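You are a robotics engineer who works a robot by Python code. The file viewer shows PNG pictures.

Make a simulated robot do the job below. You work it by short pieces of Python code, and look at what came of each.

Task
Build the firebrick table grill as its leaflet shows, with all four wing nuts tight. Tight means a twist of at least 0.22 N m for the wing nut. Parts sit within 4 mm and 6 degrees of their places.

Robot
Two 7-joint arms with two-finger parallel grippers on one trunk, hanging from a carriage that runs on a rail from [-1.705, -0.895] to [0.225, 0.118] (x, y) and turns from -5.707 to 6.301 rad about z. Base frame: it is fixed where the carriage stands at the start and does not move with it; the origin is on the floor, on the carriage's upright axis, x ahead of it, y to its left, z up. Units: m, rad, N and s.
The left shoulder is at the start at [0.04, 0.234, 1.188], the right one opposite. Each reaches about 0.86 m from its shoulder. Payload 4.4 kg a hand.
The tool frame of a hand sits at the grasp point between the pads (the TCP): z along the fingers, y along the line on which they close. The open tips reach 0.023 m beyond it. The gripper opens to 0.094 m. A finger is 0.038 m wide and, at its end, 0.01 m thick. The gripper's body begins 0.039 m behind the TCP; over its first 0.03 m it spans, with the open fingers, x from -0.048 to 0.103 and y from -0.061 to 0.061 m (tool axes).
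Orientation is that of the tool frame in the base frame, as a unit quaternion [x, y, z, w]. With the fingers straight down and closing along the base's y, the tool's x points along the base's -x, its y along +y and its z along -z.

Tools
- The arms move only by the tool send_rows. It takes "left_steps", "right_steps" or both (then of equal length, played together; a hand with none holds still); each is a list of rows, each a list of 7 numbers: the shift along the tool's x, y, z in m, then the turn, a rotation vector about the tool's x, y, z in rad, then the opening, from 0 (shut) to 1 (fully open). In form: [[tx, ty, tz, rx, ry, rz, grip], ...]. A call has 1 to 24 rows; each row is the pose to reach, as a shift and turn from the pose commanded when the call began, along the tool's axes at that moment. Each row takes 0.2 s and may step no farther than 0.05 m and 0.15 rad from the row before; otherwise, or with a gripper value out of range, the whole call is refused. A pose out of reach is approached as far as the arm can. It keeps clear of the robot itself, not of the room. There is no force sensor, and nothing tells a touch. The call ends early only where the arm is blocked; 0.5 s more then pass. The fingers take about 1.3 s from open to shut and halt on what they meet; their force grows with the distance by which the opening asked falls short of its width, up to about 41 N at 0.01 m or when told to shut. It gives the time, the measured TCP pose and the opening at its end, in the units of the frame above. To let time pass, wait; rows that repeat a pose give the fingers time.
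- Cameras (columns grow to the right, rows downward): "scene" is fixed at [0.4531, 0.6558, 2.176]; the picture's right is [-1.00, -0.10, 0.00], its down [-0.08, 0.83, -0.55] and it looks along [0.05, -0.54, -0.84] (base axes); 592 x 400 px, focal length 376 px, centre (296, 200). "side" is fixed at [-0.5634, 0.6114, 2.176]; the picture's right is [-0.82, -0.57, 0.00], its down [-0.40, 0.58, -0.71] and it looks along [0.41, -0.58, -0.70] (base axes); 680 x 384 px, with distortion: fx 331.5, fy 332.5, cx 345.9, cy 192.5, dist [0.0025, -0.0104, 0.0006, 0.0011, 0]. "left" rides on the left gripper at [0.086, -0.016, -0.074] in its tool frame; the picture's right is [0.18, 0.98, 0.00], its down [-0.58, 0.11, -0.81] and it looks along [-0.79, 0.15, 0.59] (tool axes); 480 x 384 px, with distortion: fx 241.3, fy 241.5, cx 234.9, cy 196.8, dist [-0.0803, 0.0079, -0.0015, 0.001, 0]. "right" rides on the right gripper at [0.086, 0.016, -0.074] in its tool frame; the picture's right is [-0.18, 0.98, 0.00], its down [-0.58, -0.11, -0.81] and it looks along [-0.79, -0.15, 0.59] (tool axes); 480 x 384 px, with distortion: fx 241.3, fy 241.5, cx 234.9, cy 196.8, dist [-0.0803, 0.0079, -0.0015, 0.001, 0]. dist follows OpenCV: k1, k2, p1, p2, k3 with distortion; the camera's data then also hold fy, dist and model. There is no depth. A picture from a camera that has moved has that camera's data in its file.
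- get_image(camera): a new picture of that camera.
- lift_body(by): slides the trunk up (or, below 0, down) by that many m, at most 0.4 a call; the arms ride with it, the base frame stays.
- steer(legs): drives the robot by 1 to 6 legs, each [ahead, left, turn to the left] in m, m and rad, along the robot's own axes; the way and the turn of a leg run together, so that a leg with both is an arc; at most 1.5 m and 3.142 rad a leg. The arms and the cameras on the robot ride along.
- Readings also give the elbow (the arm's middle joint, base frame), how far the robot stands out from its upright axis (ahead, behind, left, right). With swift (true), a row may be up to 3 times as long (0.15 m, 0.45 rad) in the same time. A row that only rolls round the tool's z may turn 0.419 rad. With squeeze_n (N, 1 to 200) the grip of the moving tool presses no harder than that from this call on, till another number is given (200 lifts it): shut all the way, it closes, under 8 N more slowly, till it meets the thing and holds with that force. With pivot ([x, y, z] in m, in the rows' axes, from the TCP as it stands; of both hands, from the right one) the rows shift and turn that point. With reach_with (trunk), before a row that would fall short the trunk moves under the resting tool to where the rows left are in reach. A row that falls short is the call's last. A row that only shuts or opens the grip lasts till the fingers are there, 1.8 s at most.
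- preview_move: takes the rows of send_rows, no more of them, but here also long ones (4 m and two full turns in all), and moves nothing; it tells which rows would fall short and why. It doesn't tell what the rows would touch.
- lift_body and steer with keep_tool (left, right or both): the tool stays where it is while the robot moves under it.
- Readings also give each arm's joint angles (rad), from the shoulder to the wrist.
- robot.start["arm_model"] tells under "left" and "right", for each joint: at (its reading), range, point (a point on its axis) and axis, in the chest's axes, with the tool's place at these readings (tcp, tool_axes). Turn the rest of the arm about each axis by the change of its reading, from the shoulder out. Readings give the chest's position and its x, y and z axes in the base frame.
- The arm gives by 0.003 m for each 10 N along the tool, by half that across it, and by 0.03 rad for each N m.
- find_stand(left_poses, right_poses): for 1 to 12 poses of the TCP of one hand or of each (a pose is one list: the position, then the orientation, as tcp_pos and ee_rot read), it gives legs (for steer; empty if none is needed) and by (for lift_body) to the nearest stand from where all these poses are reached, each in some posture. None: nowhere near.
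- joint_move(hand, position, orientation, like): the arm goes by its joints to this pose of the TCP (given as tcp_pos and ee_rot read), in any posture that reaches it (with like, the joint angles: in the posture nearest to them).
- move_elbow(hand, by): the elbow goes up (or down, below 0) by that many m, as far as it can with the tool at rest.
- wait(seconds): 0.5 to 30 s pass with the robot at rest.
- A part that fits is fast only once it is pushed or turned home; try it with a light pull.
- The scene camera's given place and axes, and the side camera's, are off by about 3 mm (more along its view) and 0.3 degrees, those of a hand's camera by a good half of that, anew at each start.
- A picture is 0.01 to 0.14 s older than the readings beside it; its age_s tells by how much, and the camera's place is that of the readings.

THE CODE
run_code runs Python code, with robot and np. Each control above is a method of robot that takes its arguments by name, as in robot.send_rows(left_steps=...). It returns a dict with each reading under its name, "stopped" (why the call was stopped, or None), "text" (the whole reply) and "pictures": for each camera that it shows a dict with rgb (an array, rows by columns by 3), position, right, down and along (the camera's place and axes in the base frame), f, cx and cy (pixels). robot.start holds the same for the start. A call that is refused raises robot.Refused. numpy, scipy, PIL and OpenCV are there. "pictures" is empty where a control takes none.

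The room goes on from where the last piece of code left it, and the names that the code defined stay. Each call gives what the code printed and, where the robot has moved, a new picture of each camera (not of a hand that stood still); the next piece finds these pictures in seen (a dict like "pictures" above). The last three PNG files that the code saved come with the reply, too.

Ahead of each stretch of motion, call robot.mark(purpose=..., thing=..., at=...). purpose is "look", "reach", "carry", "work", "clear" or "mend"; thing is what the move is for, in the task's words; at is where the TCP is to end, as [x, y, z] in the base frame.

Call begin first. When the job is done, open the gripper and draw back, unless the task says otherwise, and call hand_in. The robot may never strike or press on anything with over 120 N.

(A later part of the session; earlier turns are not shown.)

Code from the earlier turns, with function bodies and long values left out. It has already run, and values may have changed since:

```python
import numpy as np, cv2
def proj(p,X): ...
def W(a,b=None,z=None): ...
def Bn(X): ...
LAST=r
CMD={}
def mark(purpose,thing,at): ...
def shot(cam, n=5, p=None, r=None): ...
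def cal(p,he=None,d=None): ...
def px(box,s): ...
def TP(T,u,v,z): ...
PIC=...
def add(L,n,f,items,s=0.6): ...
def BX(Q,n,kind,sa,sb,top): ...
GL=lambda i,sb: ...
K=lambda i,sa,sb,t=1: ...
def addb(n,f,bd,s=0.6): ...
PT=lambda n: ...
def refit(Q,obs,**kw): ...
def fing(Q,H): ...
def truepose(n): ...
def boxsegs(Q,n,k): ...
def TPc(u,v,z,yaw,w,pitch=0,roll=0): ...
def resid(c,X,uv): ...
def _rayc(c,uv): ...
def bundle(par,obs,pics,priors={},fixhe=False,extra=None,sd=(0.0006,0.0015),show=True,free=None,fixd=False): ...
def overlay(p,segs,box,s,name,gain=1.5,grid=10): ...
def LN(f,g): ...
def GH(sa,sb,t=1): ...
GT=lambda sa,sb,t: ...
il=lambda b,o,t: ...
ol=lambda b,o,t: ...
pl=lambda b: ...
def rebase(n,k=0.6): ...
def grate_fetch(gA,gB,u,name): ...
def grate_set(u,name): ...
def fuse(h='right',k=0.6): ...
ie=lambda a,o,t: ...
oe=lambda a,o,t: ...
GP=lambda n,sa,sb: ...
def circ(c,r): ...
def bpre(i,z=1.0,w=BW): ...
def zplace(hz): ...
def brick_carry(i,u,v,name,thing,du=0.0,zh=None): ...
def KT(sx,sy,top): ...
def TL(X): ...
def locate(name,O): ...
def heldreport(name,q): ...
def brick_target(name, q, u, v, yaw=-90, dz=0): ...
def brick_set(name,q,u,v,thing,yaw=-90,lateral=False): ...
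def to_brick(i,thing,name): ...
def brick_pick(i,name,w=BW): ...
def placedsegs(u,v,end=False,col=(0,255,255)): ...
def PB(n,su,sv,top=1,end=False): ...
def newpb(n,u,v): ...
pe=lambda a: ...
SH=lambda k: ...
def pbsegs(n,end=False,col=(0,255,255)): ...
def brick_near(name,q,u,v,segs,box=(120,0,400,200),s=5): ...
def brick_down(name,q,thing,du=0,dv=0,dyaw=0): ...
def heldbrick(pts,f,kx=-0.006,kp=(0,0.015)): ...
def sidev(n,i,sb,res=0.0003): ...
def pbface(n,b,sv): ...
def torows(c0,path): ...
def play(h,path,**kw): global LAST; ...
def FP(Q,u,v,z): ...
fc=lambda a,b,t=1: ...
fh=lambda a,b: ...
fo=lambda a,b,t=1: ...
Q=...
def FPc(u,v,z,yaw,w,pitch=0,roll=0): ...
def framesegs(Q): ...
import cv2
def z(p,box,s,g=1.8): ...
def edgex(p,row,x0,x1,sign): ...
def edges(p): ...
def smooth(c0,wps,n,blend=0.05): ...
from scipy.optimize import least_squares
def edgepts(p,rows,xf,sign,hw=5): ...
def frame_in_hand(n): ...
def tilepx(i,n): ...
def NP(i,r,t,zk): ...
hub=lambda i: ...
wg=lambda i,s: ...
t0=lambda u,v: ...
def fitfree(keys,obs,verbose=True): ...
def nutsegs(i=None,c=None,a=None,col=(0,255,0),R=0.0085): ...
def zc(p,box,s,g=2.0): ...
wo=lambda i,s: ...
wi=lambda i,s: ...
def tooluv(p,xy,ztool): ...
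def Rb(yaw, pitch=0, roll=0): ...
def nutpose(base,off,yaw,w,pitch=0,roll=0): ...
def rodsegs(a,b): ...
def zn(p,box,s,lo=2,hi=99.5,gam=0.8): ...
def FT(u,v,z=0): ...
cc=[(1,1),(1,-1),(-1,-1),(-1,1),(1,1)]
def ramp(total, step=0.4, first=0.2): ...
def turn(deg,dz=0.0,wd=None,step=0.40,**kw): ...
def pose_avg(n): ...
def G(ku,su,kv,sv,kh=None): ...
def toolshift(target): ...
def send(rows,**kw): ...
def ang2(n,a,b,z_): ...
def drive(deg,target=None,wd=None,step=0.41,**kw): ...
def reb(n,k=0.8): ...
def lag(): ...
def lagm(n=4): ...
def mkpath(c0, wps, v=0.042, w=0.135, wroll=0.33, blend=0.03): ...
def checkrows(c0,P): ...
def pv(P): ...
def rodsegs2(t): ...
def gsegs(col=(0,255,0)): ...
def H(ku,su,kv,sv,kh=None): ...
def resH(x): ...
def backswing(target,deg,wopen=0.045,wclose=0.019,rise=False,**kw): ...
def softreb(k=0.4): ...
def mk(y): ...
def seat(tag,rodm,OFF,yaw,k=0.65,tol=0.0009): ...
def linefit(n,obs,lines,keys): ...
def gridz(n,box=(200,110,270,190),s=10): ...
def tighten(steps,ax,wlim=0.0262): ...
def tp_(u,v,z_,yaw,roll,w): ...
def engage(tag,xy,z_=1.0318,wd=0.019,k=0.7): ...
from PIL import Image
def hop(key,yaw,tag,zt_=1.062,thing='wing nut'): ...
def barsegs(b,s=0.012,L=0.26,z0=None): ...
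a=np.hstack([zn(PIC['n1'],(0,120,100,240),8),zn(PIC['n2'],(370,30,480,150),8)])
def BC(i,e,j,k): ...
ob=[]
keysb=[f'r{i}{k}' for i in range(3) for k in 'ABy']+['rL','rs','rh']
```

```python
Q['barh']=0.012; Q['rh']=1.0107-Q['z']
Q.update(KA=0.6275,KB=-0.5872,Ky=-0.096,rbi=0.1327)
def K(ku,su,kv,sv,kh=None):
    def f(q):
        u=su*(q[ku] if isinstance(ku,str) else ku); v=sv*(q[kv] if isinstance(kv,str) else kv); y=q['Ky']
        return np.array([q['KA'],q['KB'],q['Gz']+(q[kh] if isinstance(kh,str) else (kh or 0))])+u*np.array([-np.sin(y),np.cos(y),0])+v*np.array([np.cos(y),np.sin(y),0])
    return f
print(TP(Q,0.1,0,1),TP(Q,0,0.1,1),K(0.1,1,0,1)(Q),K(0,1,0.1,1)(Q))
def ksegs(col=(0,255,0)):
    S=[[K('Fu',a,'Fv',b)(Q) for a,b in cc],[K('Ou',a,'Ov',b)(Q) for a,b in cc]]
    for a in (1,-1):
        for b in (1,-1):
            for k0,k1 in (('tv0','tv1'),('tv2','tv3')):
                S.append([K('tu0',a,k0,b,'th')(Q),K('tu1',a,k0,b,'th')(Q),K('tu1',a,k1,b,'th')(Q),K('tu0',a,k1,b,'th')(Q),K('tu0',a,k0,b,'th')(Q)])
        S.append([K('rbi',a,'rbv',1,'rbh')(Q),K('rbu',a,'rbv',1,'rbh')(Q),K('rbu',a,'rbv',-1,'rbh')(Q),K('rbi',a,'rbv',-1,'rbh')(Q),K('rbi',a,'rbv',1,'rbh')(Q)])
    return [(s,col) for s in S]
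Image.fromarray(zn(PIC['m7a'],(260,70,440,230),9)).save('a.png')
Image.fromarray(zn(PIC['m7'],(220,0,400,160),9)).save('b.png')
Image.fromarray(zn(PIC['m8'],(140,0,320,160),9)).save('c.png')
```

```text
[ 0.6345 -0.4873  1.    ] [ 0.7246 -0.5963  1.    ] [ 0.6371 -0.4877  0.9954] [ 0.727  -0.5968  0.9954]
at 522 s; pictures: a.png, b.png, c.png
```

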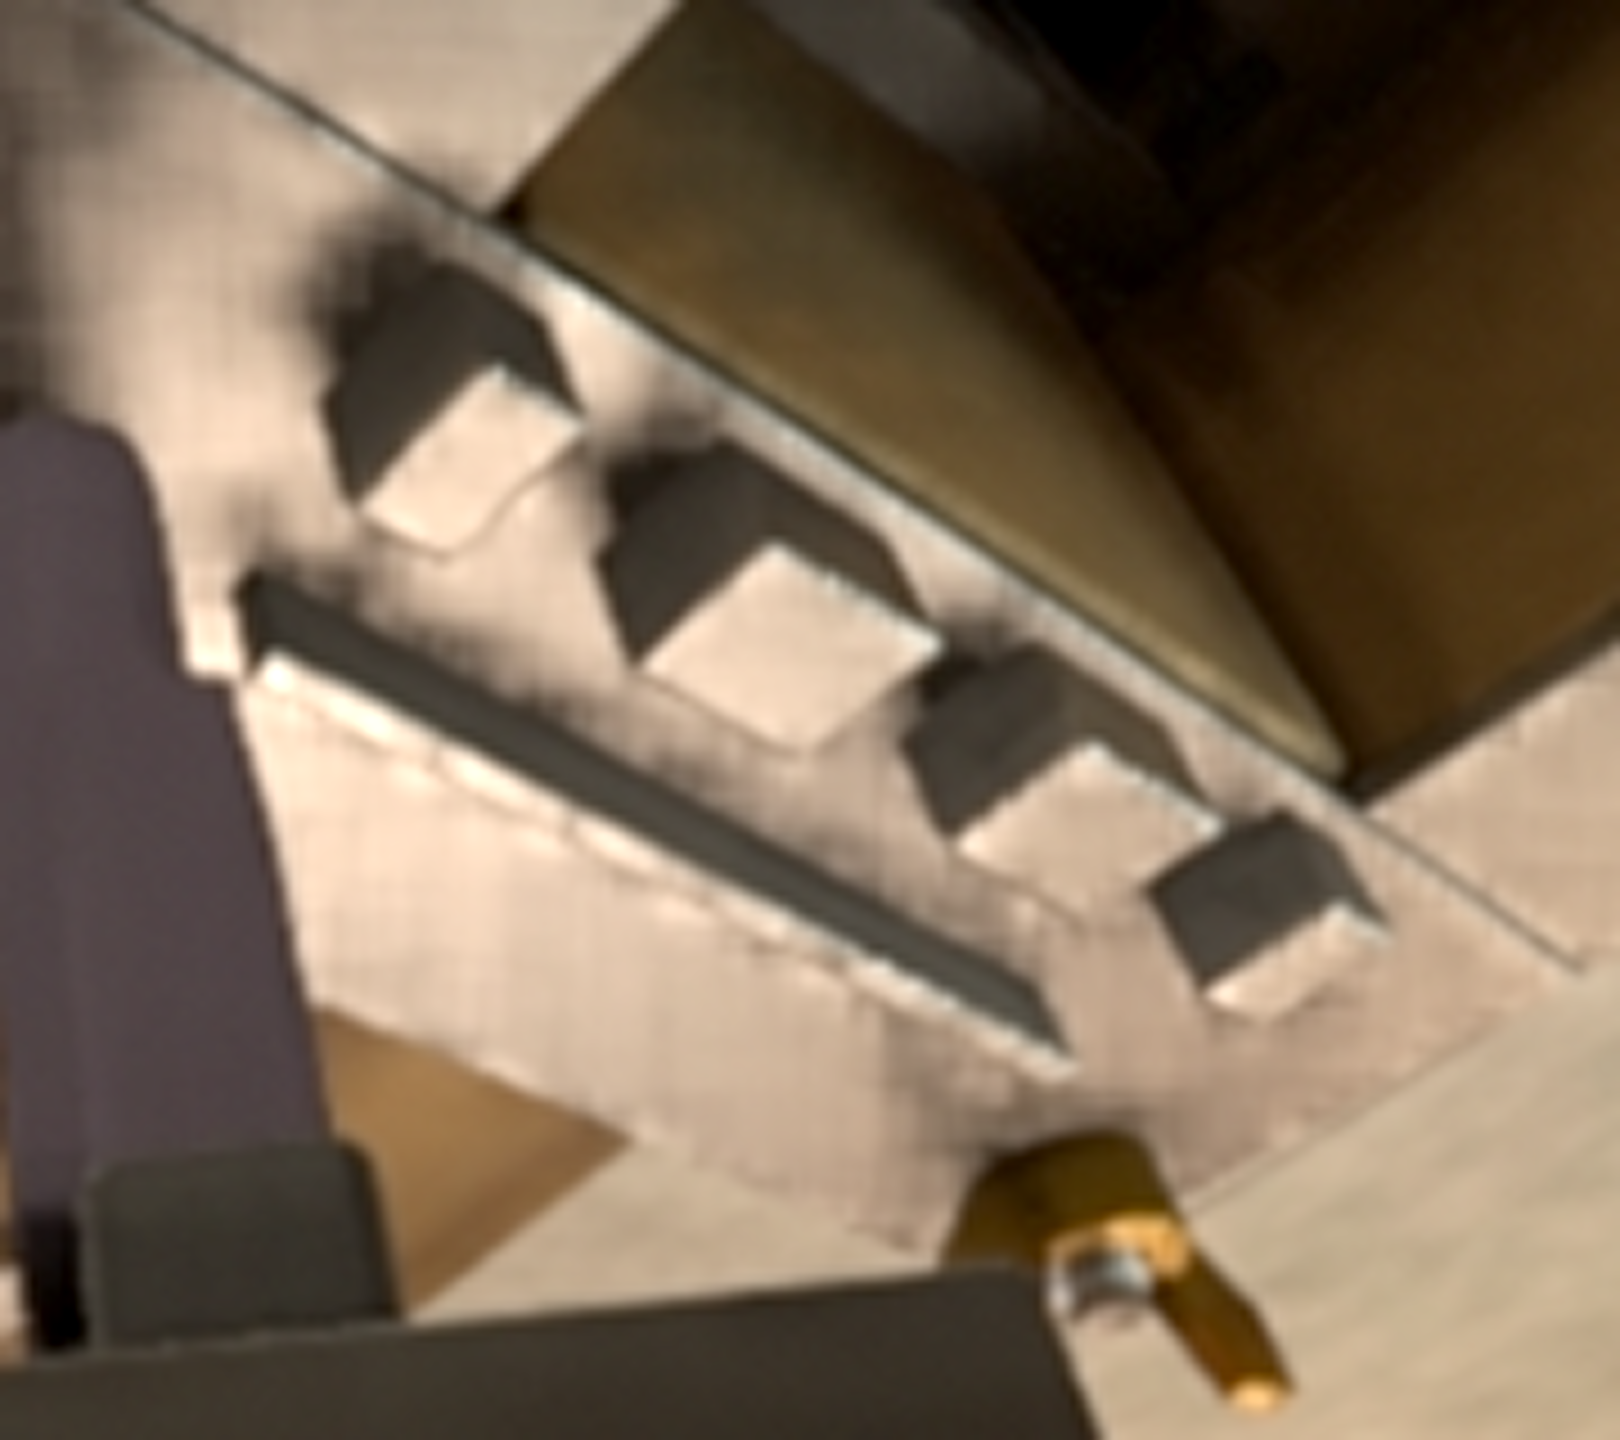

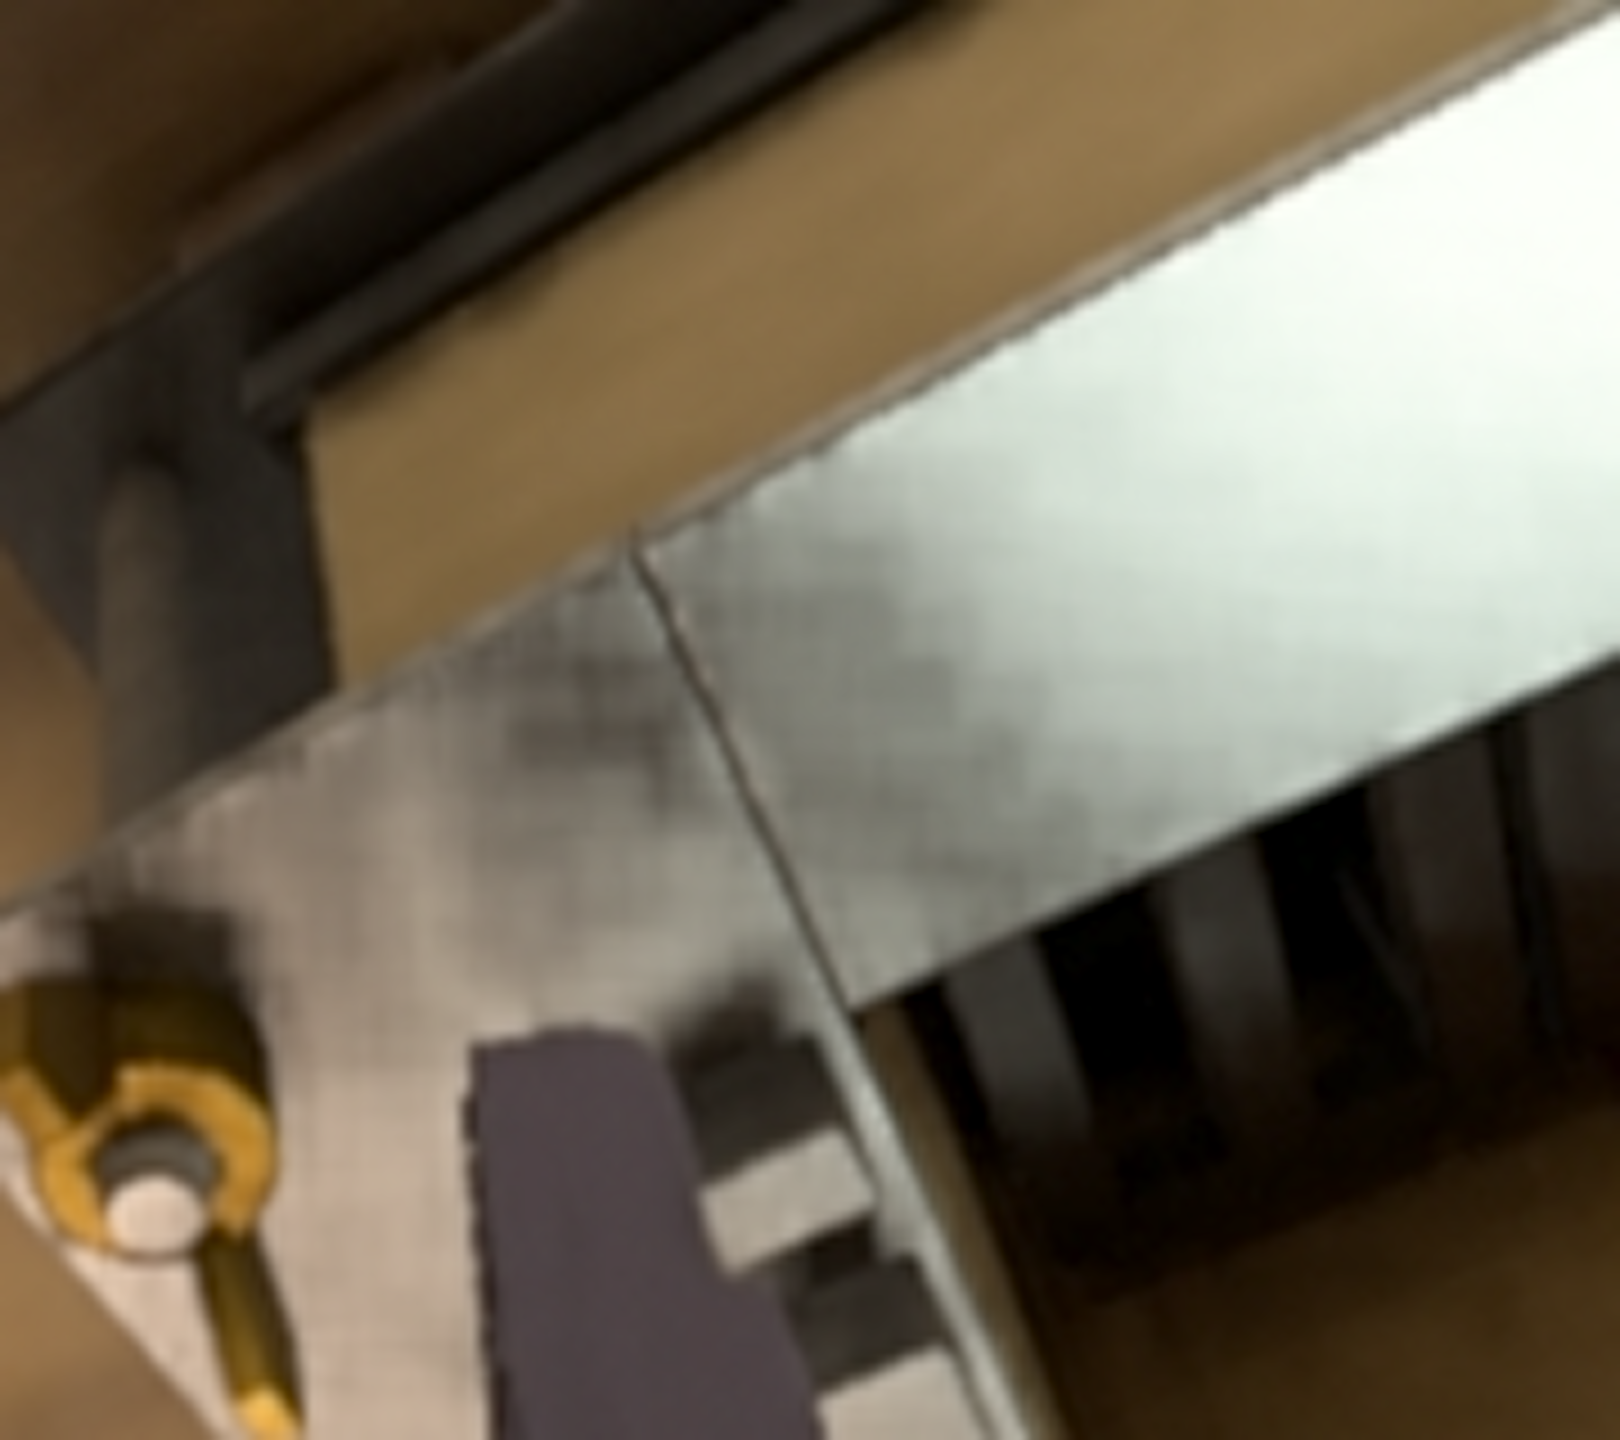

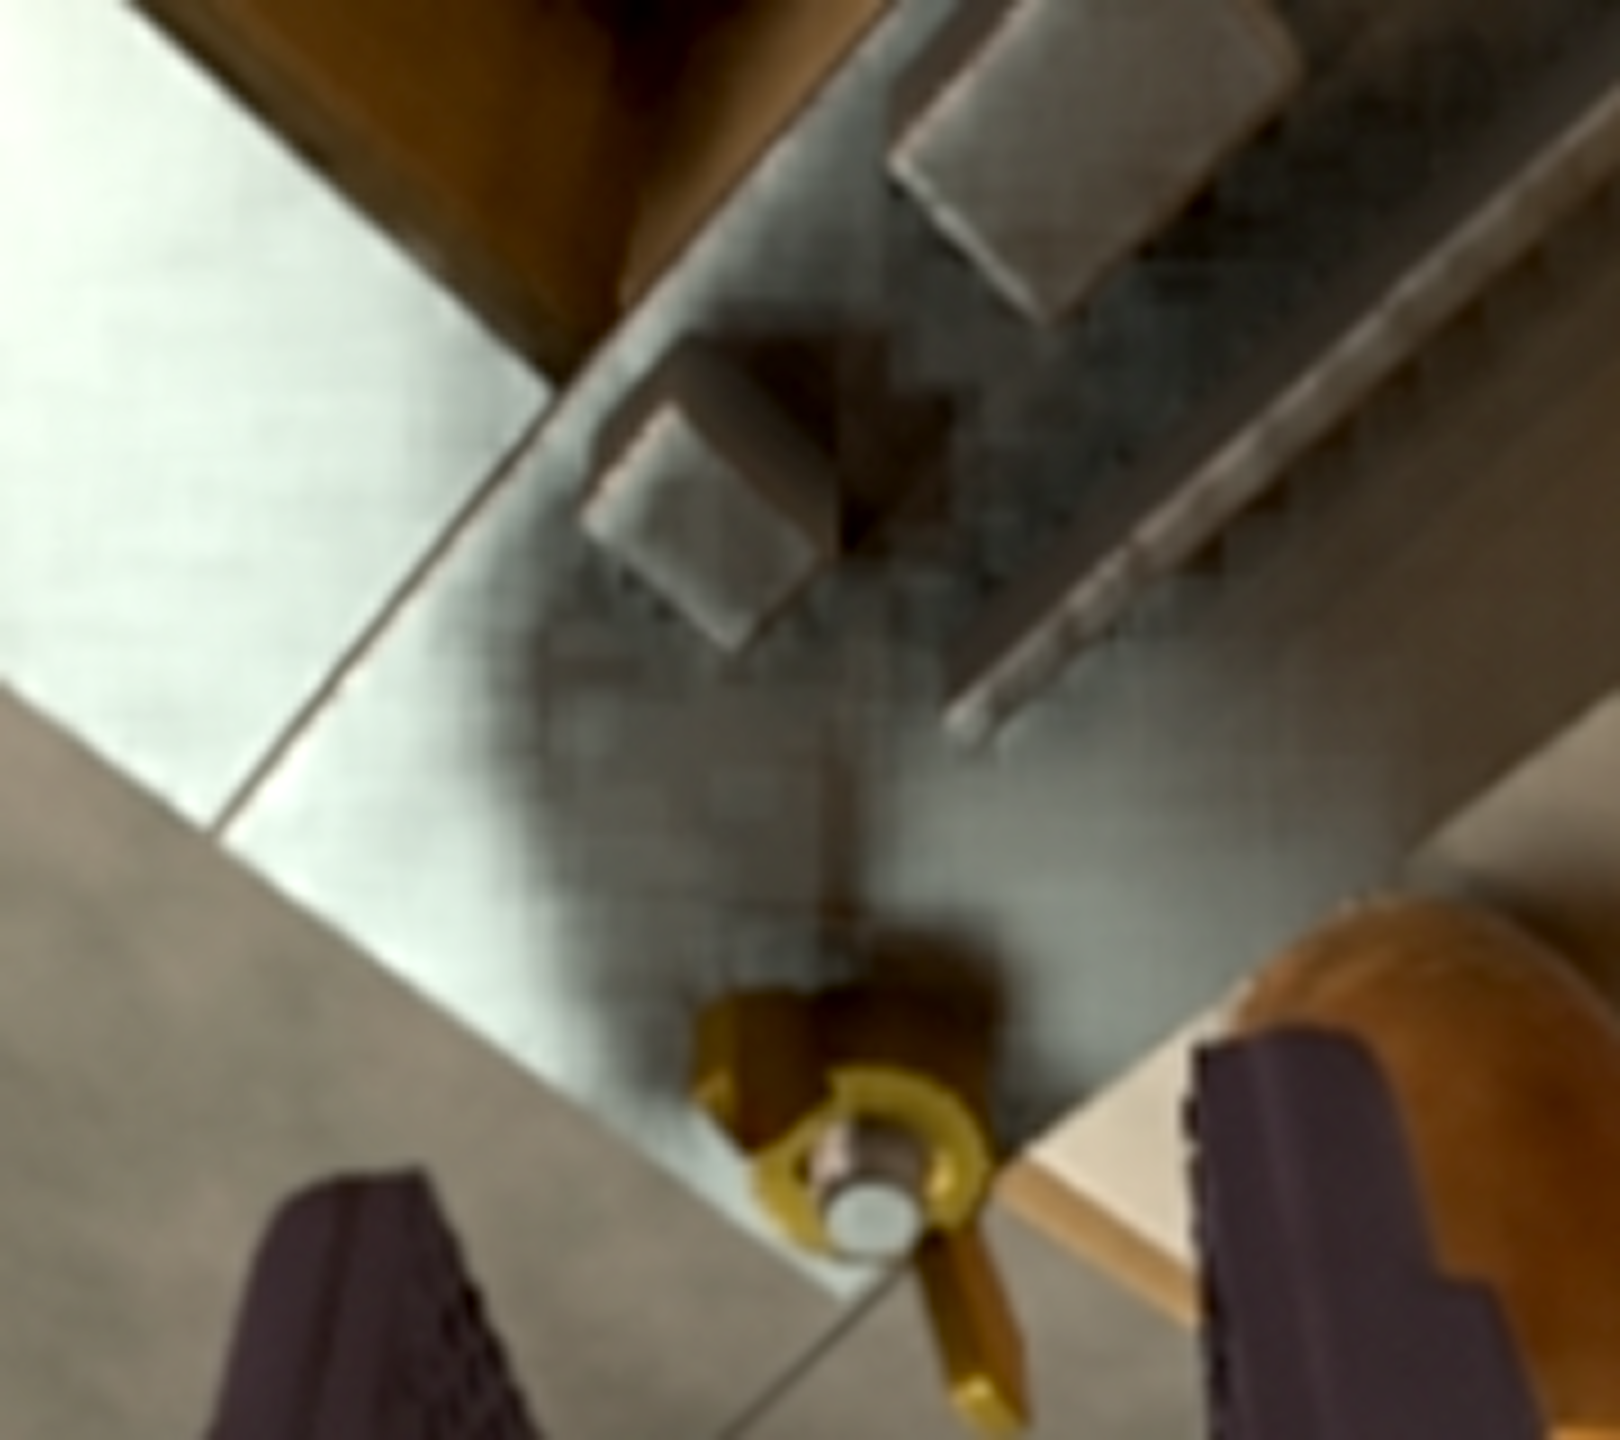

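```python
Image.fromarray(zn(PIC['m10'],(190,0,350,170),9)).save('a.png')
Image.fromarray(zn(PIC['m9'],(110,50,290,230),8)).save('b.png')
Image.fromarray(zn(PIC['m8a'],(140,0,300,170),9)).save('c.png')
```

```text
at 522 s; pictures: a.png, b.png, c.png
```

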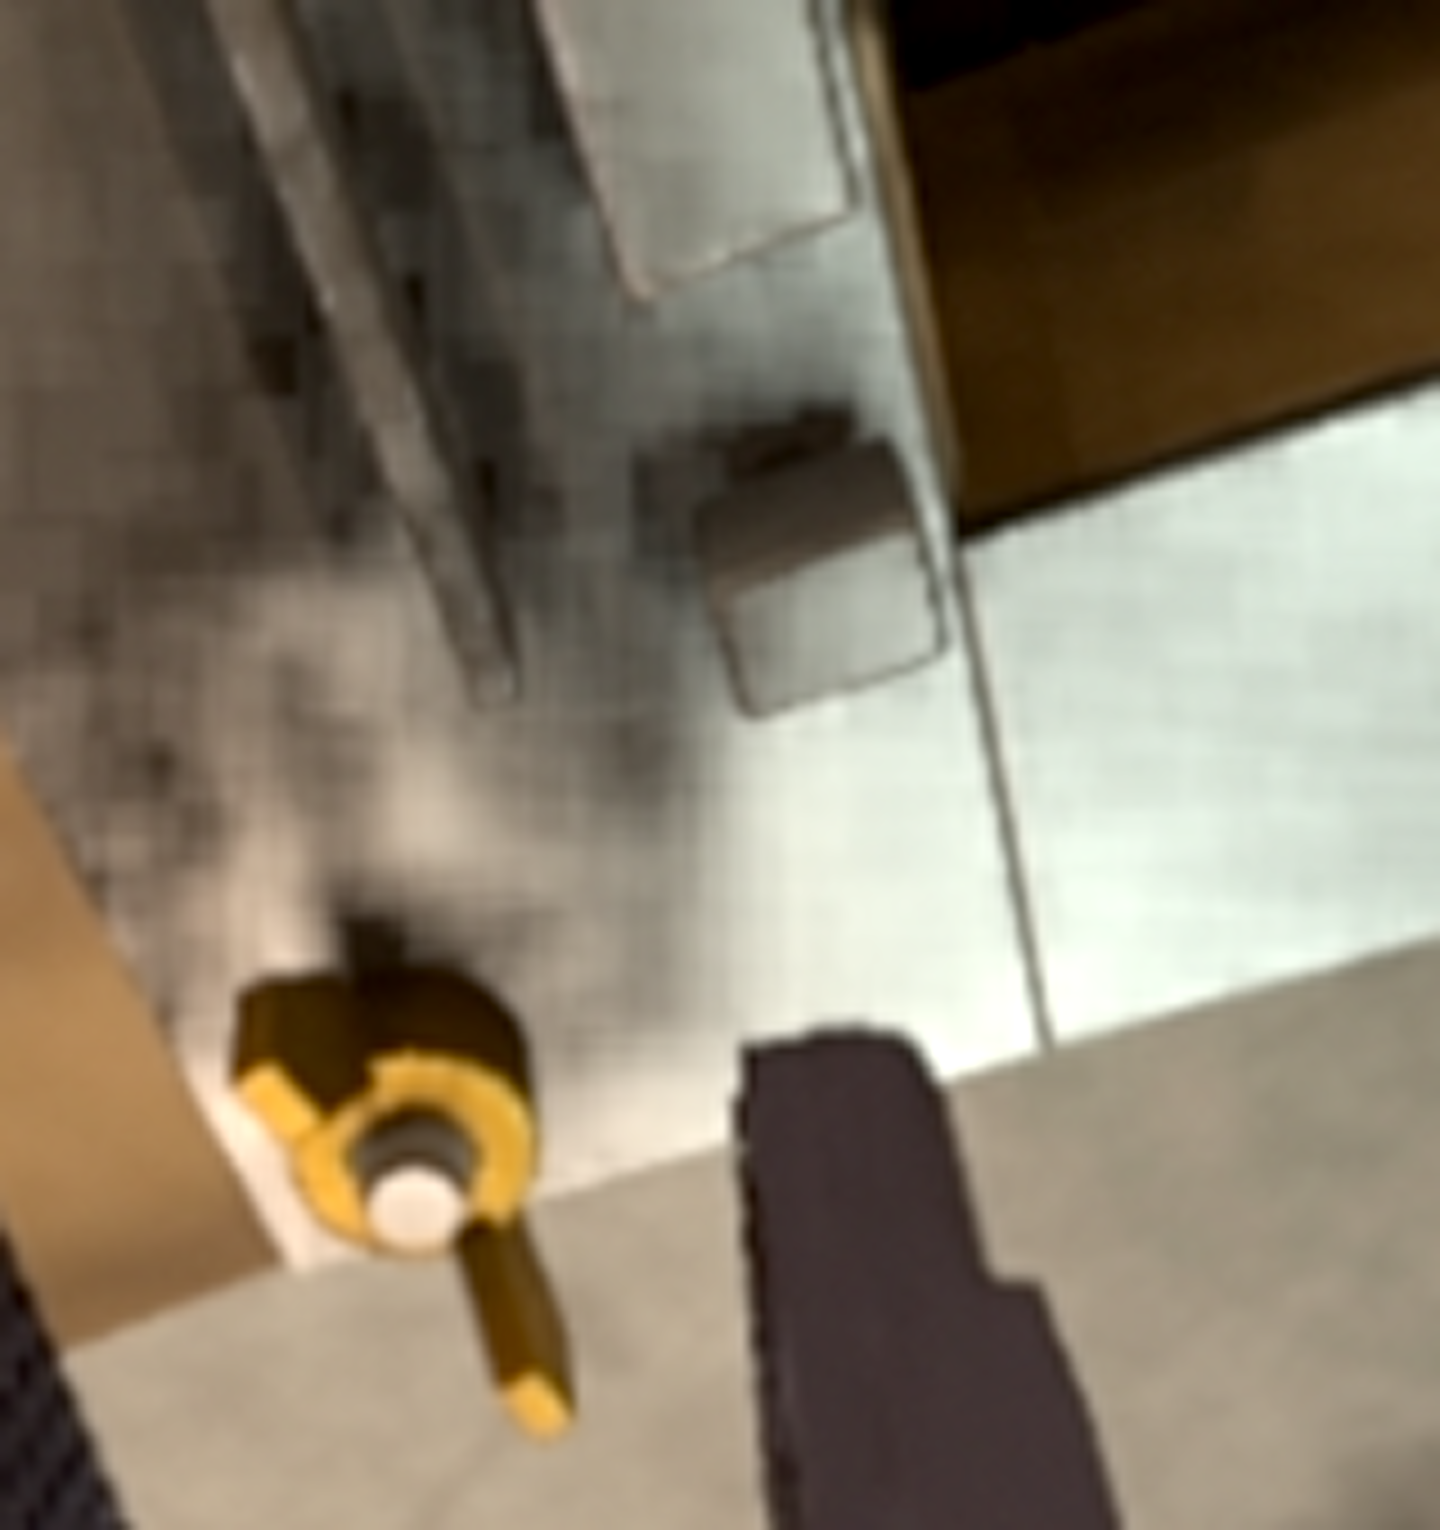

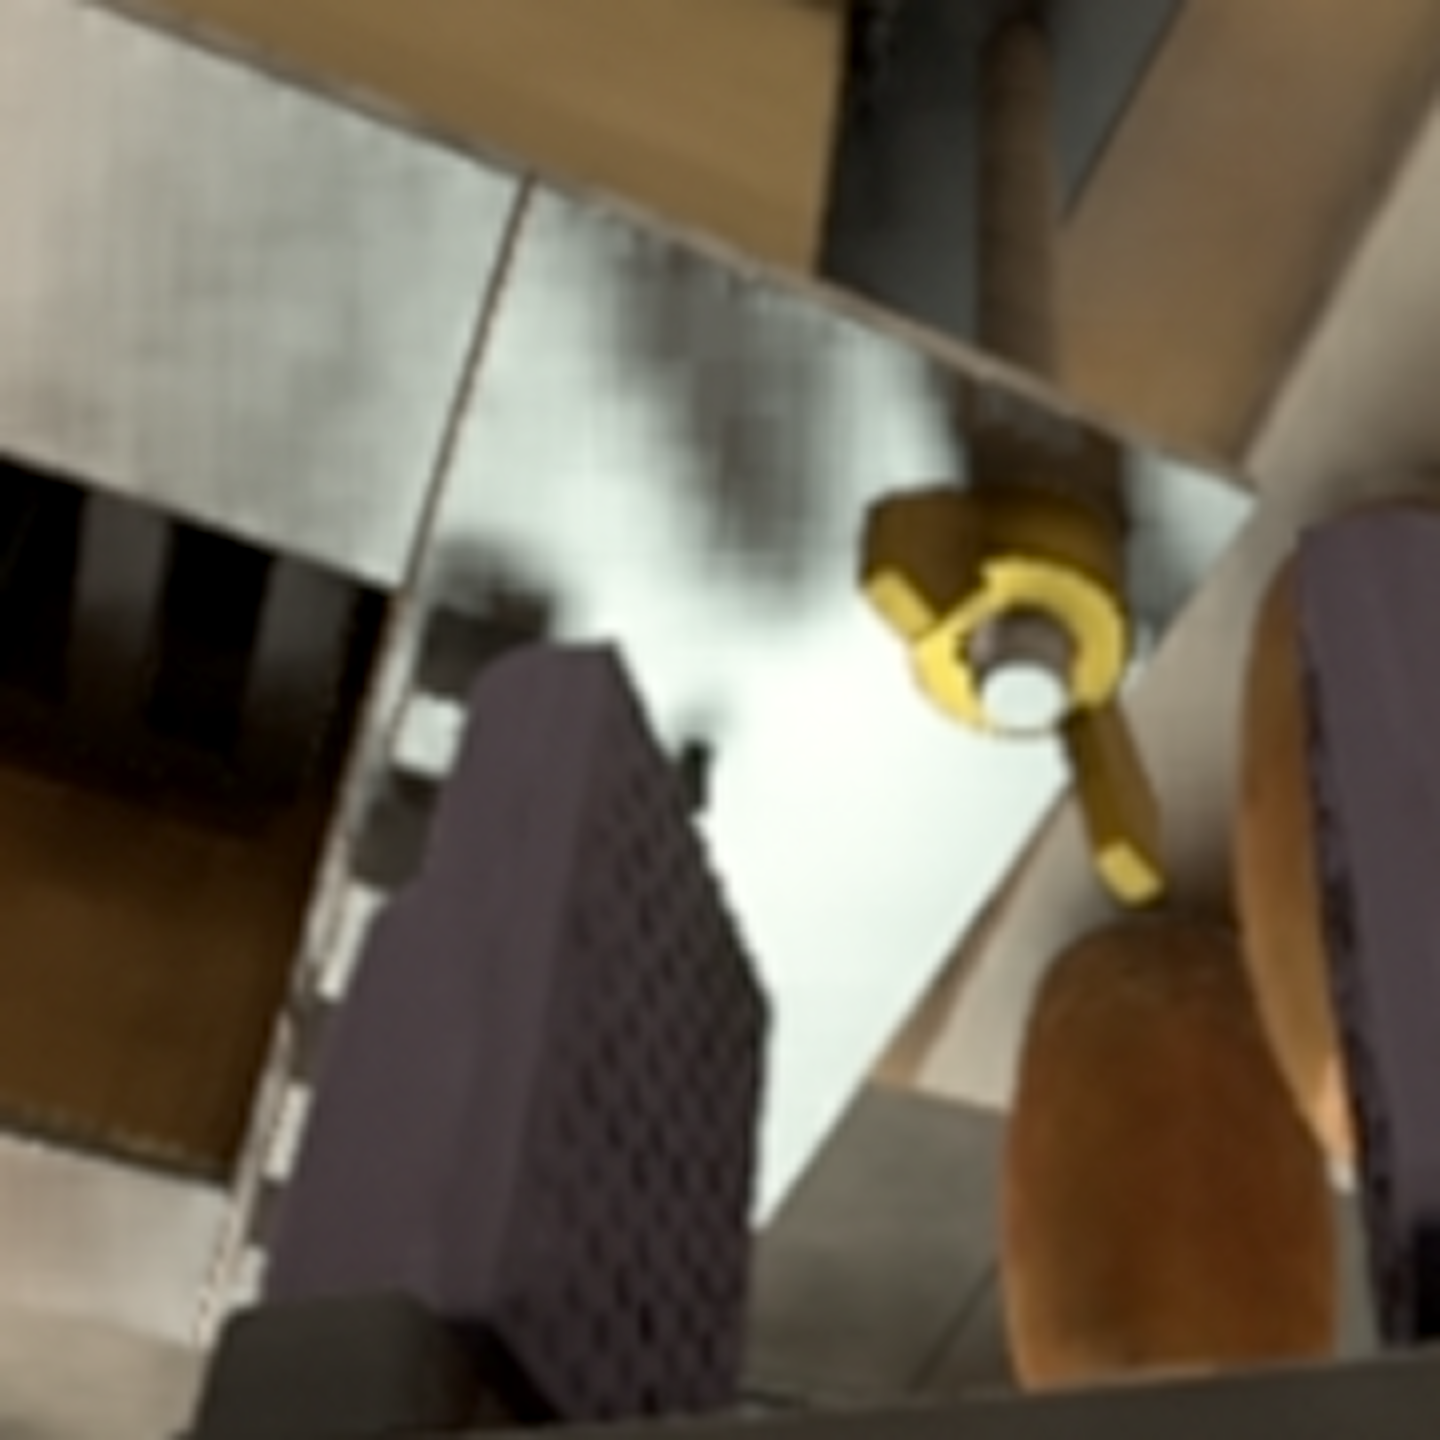

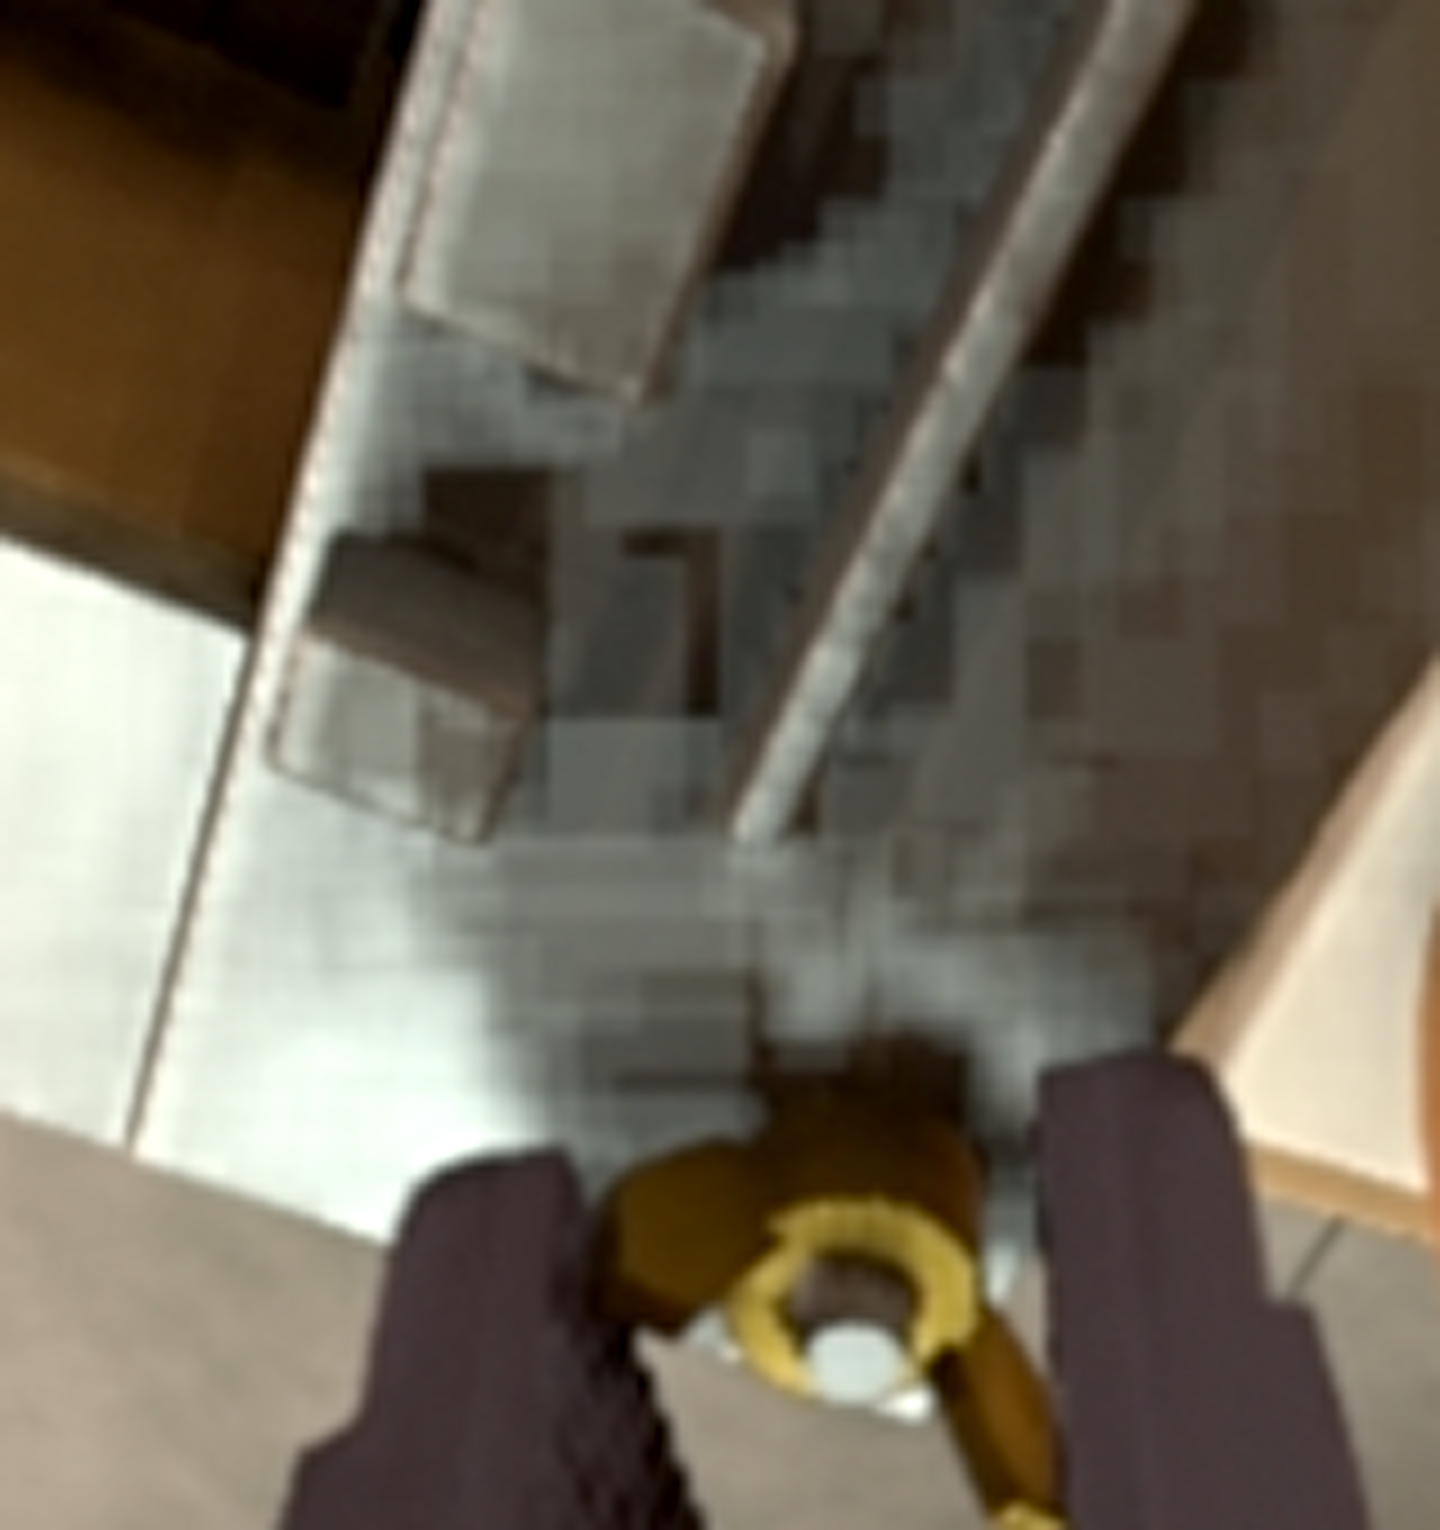

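```python
ok_=[]
T=lambda ku,su,kv,sv: K(ku,su,kv,sv,'th')
add(ok_,'m7a',px((260,70),9),[(K('Ou',1,'Ov',1),(490,215)),(K('Ou',1,'Ov',-1),(1362,812)),(K('Ou',1,'Fv',-1),(1583,970)),
 (T('tu0',1,'tv3',1),(500,365)),(T('tu0',1,'tv2',1),(585,420)),(T('tu1',1,'tv2',1),(445,555)),(T('tu1',1,'tv3',1),(360,510)),
 (T('tu0',1,'tv1',1),(775,540)),(T('tu0',1,'tv0',1),(945,640)),(T('tu1',1,'tv0',1),(805,752)),(T('tu1',1,'tv1',1),(640,668)),
 (T('tu0',1,'tv0',-1),(1090,742)),(T('tu0',1,'tv1',-1),(1225,822)),(T('tu1',1,'tv0',-1),(955,845)),
 (T('tu0',1,'tv2',-1),(1335,902)),(T('tu0',1,'tv3',-1),(1392,935)),(T('tu1',1,'tv2',-1),(1205,992)),(T('tu1',1,'tv3',-1),(1265,1024)),
 (K('rbi',1,'rbv',1,'rbh'),(275,652)),(K('rbu',1,'rbv',1,'rbh'),(248,680)),(K('rbi',1,'rbv',-1,'rbh'),(1078,1062)),(K('rbu',1,'rbv',-1,'rbh'),(1055,1082)),(K('rbi',1,'rbv',1),(260,565)),(K('rbi',1,'rbv',-1),(1030,985)),
 (K('tu1',1,'tv3',1),(320,400)),(K('tu1',1,'tv1',1),(597,562)),(K('tu1',1,'tv0',-1),(903,745)),(K('tu1',1,'tv2',-1),(1145,885)),(K('tu0',1,'tv2',-1),(1280,812))],0.6)
add(ok_,'m7',px((220,0),9),[(K('Ou',1,'Fv',1),(635,548)),(K('Ou',1,'Ov',1),(848,1012)),(T('tu0',1,'tv3',1),(835,1125)),(T('tu0',1,'tv2',1),(875,1205)),(T('tu1',1,'tv2',1),(735,1278)),(T('tu1',1,'tv3',1),(700,1192)),(T('tu0',1,'tv1',1),(938,1347))],0.6)
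add(ok_,'m8',px((140,0),9),[(K('Ou',-1,'Ov',-1),(555,395)),(K('Ou',-1,'Fv',-1),(215,838)),(K('Fu',-1,'Fv',-1),(845,1303)),(T('tu0',-1,'tv3',-1),(580,520)),(T('tu0',-1,'tv2',-1),(672,402)),(T('tu1',-1,'tv2',-1),(828,548)),(T('tu1',-1,'tv3',-1),(735,652)),
 (T('tu0',-1,'tv1',-1),(888,162)),(T('tu1',-1,'tv1',-1),(1040,325)),(T('tu1',-1,'tv0',-1),(1302,65)),(K('rbi',-1,'rbv',-1,'rbh'),(943,720)),(K('rbu',-1,'rbv',-1,'rbh'),(975,752))],0.6)
add(ok_,'m10',px((190,0),9),[(K('Ou',1,'Ov',-1),(960,548)),(K('Ou',1,'Fv',-1),(1050,1050)),(K('Fu',1,'Fv',-1),(292,1272)),(T('tu0',1,'tv3',-1),(948,652)),(T('tu0',1,'tv2',-1),(915,525)),(T('tu1',1,'tv2',-1),(718,598)),(T('tu1',1,'tv3',-1),(750,720)),
 (T('tu0',1,'tv1',-1),(856,210)),(T('tu1',1,'tv1',-1),(638,302)),(K('rbi',1,'rbv',-1,'rbh'),(520,692)),(K('rbu',1,'rbv',-1,'rbh'),(478,710))],0.6)
add(ok_,'m9',px((110,50),8),[(K('Ou',-1,'Fv',1),(527,178)),(K('Ou',-1,'Ov',1),(402,592)),(K('Fu',-1,'Fv',1),(1260,492)),(K('Ou',-1,'Ov',-1),(232,1192)),(T('tu0',-1,'tv3',1),(408,690)),(T('tu0',-1,'tv2',1),(390,765)),(T('tu0',-1,'tv1',1),(345,885))],0.6)
add(ok_,'m8a',px((140,0),9),[(K('Ou',-1,'Ov',-1),(250,640)),(K('Ou',-1,'Fv',-1),(130,1155)),(T('tu0',-1,'tv3',-1),(268,762)),(T('tu0',-1,'tv2',-1),(300,628)),(T('tu1',-1,'tv2',-1),(522,715)),(T('tu1',-1,'tv3',-1),(482,845)),
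 (T('tu0',-1,'tv1',-1),(402,300)),(T('tu1',-1,'tv1',-1),(640,405)),(T('tu1',-1,'tv0',-1),(785,40)),(K('rbi',-1,'rbv',-1,'rbh'),(730,838)),(K('rbu',-1,'rbv',-1,'rbh'),(772,858))],0.6)
def fitoff(keys,obs,sig=0.0005):
    ns=sorted(set(o[0] for o in obs)); cs={n:cal(PIC[n]) for n in ns}; nk=len(keys)
    def res(x):
        q=dict(Q); q.update(zip(keys,x[:nk])); off={n:x[nk+3*i:nk+3*i+3] for i,n in enumerate(ns)}
        r=[(proj(cs[n],W(fn(q)+off[n]))-xy)/s for n,fn,xy,s in obs]; r.append(x[nk:]/sig)
        return np.concatenate(r)
    s=least_squares(res,[Q[k] for k in keys]+[0]*(3*len(ns)),x_scale=1e-3); Q.update(zip(keys,s.x[:nk])); C=np.linalg.pinv(s.jac.T@s.jac)
    print('rms',np.sqrt(np.mean(s.fun**2)).round(2),'max',np.abs(s.fun).max().round(2))
    print({k:(round(float(v),4),round(float(np.sqrt(C[i,i])),4)) for i,(k,v) in enumerate(zip(keys,s.x))}); print({n:np.round(s.x[nk+3*i:nk+3*i+3]*1000,1).tolist() for i,n in enumerate(ns)})
fitoff(['KA','KB','Ky','Gz','Ou','Ov','Fu','Fv','tu0','tu1','tv0','tv1','tv2','tv3','th','rbi','rbu','rbv','rbh'],ok_)
```

```text
rms 0.78 max 2.31
{'KA': (0.6262, 0.0004), 'KB': (-0.5866, 0.0002), 'Ky': (-0.0998, 0.0011), 'Gz': (0.9949, 0.0005), 'Ou': (0.1083, 0.0002), 'Ov': (0.0463, 0.0002), 'Fu': (0.1655, 0.0004), 'Fv': (0.0831, 0.0003), 'tu0': (0.111, 0.0002), 'tu1': (0.1218, 0.0002), 'tv0': (0.0077, 0.0002), 'tv1': (0.0232, 0.0001), 'tv2': (0.0388, 0.0002), 'tv3': (0.0463, 0.0002), 'th': (0.0107, 0.0002), 'rbi': (0.1339, 0.0003), 'rbu': (0.1364, 0.0003), 'rbv': (0.0417, 0.0002), 'rbh': (0.0086, 0.0003)}
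{'m10': [0.1, -0.5, -0.1], 'm7': [0.1, 0.3, -0.0], 'm7a': [-0.2, 0.1, -0.2], 'm8': [0.2, -0.1, 0.5], 'm8a': [-0.4, 0.2, -0.0], 'm9': [0.2, -0.0, -0.2]}
at 522 s; pictures: none, as the robot has not moved
```

```python
def KP(u,v,z_,w,pitch=0,roll=0):
    X=K(u,1,v,1)(Q); return [X[0],X[1],z_,-90+np.degrees(Q['Ky']),pitch,roll,w]
c=CMD['right'].copy()
for i in (2,1,0):
    A,B=Q[f'r{i}A'],Q[f'r{i}B']
    P=mkpath(c,[[c[0],c[1],1.065,c[3],0,0,0.042],[0.57,-0.30,1.06,-160,0,0,0.042],[A,B,0.97,-90,0,0,0.024],[A,B,0.9055,-90,0,0,0.024]],wroll=0.146,w=0.146,blend=0.04)
    print(i,len(P),pv(P))
print(LAST['trunk travel left (down, up)'],LAST['chest position'])
```

```text
2 18 every row is in reach
1 18 right hand would fall short: row 10, 11, 12, 13, 14, 15, 16, 17, 18 (row 10: joint 4 at its end (1 is at the shoulder); short by 0.017 m and 0.087 rad; another posture of the arm reaches the last pose; with reach_with the robot looks for a place from which the rows are in reach)
0 18 right hand would fall short: row 9, 10, 11, 12, 13, 14, 15, 16, 17, 18 (row 9: joint 4 at its end (1 is at the shoulder); short by 0.01 m and 0.052 rad; the last pose is in reach with the trunk moved by 0.05 m; with reach_with the robot looks for a place from which the rows are in reach)
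[-0.317, 0.453] [0.2168, 0.114, 1.1787]
at 522 s; pictures: scene, side
```

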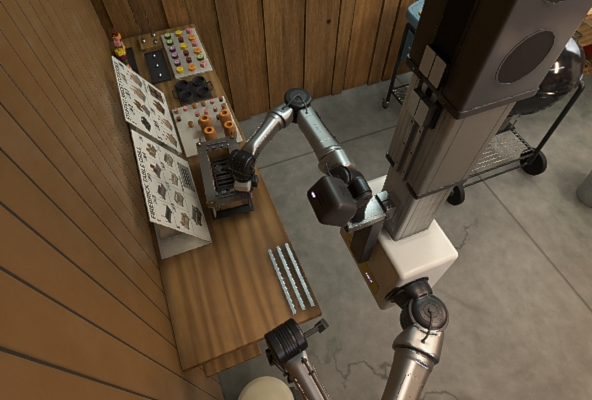

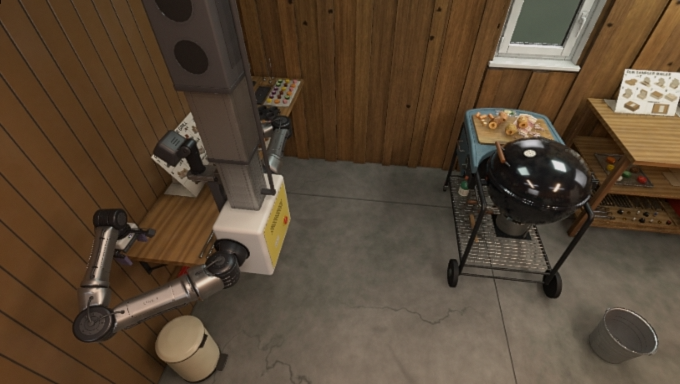

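```python
c=CMD['right']
mark('clear','wing nut',(c[0],c[1],1.07))
send([[0,0,0,0,0,0,0.042/0.094]]); c[6]=0.042
play('right',mkpath(c.copy(),[[c[0],c[1],1.07,c[3],0,0,0.042]],wroll=0.146,w=0.146))
p0=np.array(LAST['robot x, y, heading']); t0=np.array(LAST['right_tcp_pos'])
mark('reach','steel bar',(CMD['right'][0]-0.09,CMD['right'][1],1.07))
LAST=robot.steer(legs=[[-0.09,0,0]]); print(LAST['stopped'])
p1=np.array(LAST['robot x, y, heading']); t1=np.array(LAST['right_tcp_pos'])
print(p0,p1,Bn(t0),Bn(t1))
dd=Bn(np.r_[p1[:2],0])-Bn(np.r_[p0[:2],0]); print(dd)
for h in CMD: CMD[h][:2]+=dd[:2]; CMD[h][3]+=np.degrees(p1[2]-p0[2])
PIC['m11']=shot('right'); print(truepose('m11'),CMD['right'])
c=CMD['right'].copy()
for i in (2,1,0):
    A,B=Q[f'r{i}A'],Q[f'r{i}B']
    P=mkpath(c,[[(A+c[0])/2,-0.30,1.06,-160,0,0,0.042],[A,B,0.97,-90,0,0,0.024],[A,B,0.9055,-90,0,0,0.024]],wroll=0.146,w=0.146,blend=0.04)
    print(i,len(P),pv(P))
```

```text
right tcp [ 0.5736 -0.4322  1.0303] ypr [148.06   0.11   0.12] w 0.042 q [0.764, 1.632, -0.742, 2.285, -1.522, 1.56, 1.227] elb [ 0.3   -0.61   1.196] t 522.8 stopped None
None
[0.2154 0.1113 0.481 ] [0.1361 0.0727 0.48  ] [ 0.5728 -0.4322  1.0709] [ 0.4835 -0.4314  1.0701]
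[-0.0882  0.0027  0.    ]
[  0.4832  -0.4317   1.07   148.1471  -0.0858   0.0146] [   0.4855   -0.4278    1.07   -212.0573    0.        0.        0.042 ]
2 18 every row is in reach
1 18 every row is in reach
0 18 every row is in reach
at 525 s; pictures: scene, right, left, side
```

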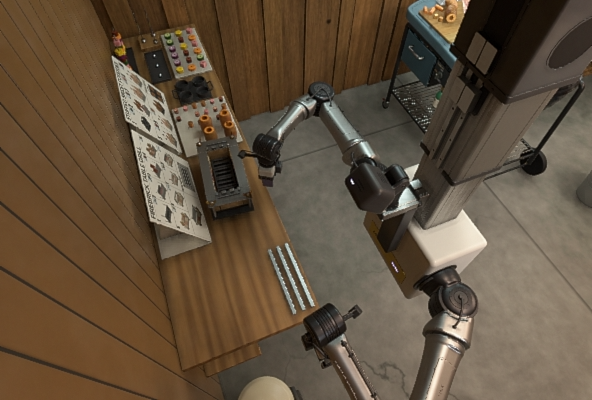

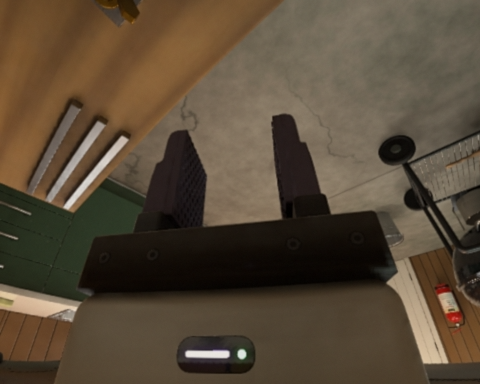

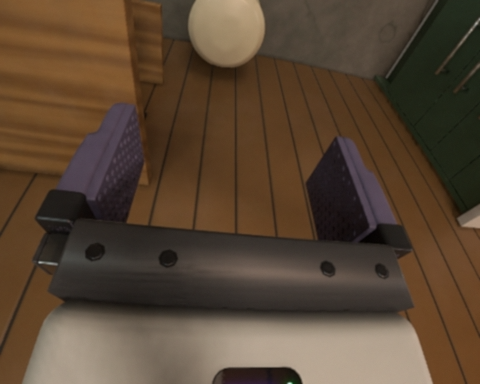

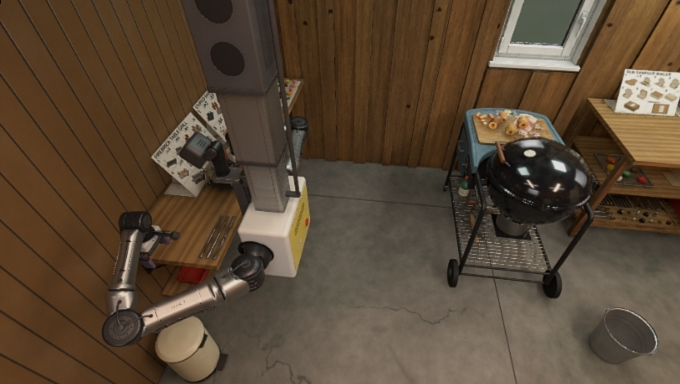

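```python
CMD['right'][:2]=[0.4838,-0.4310]; CMD['right'][3]=-212.0
Q['rbh_']=0.0118
def BC(i,e,j,k):
    def fn(q):
        y=q[f'r{i}y']; d=np.array([-np.sin(y),np.cos(y),0]); n=np.array([np.cos(y),np.sin(y),0])
        return np.array([q[f'r{i}A'],q[f'r{i}B'],q['rz']+k*q['rbh_']])+e*q['rL']/2*d+j*q['rs']/2*n
    return fn
def rsegs(ii=(0,1,2),col=(0,255,0)):
    return [([BC(i,e,j,1)(Q) for e,j in ((-1,-1),(-1,1),(1,1),(1,-1),(-1,-1))],col) for i in ii]
def fine(segs,n=12):
    out=[]
    for s,col in segs:
        pts=[]
        for a,b in zip(s[:-1],s[1:]): pts+= [np.array(a)+(np.array(b)-np.array(a))*t for t in np.linspace(0,1,n)]
        out.append((pts,col))
    return out
def ov(n,segs,box,s,name=None):
    im=zn(PIC[n],box,s).copy(); c=cal(PIC[n])
    for pts,col in fine(segs):
        uv=[];
        for X in pts:
            if (W(X)-c['position'])@c['along']>0.03: uv.append((proj(c,W(X))-box[:2]+0.5)*s)
            else: uv.append(None)
        for a,b in zip(uv[:-1],uv[1:]):
            if a is not None and b is not None and np.abs(a).max()<4000 and np.abs(b).max()<4000: cv2.line(im,tuple(np.round(a).astype(int)),tuple(np.round(b).astype(int)),col,1,cv2.LINE_AA)
    if name: Image.fromarray(im).save(name)
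    return im
_=ov('m11',rsegs(),(10,85,150,225),10,'a.png')
```

```text
at 525 s; pictures: a.png
```

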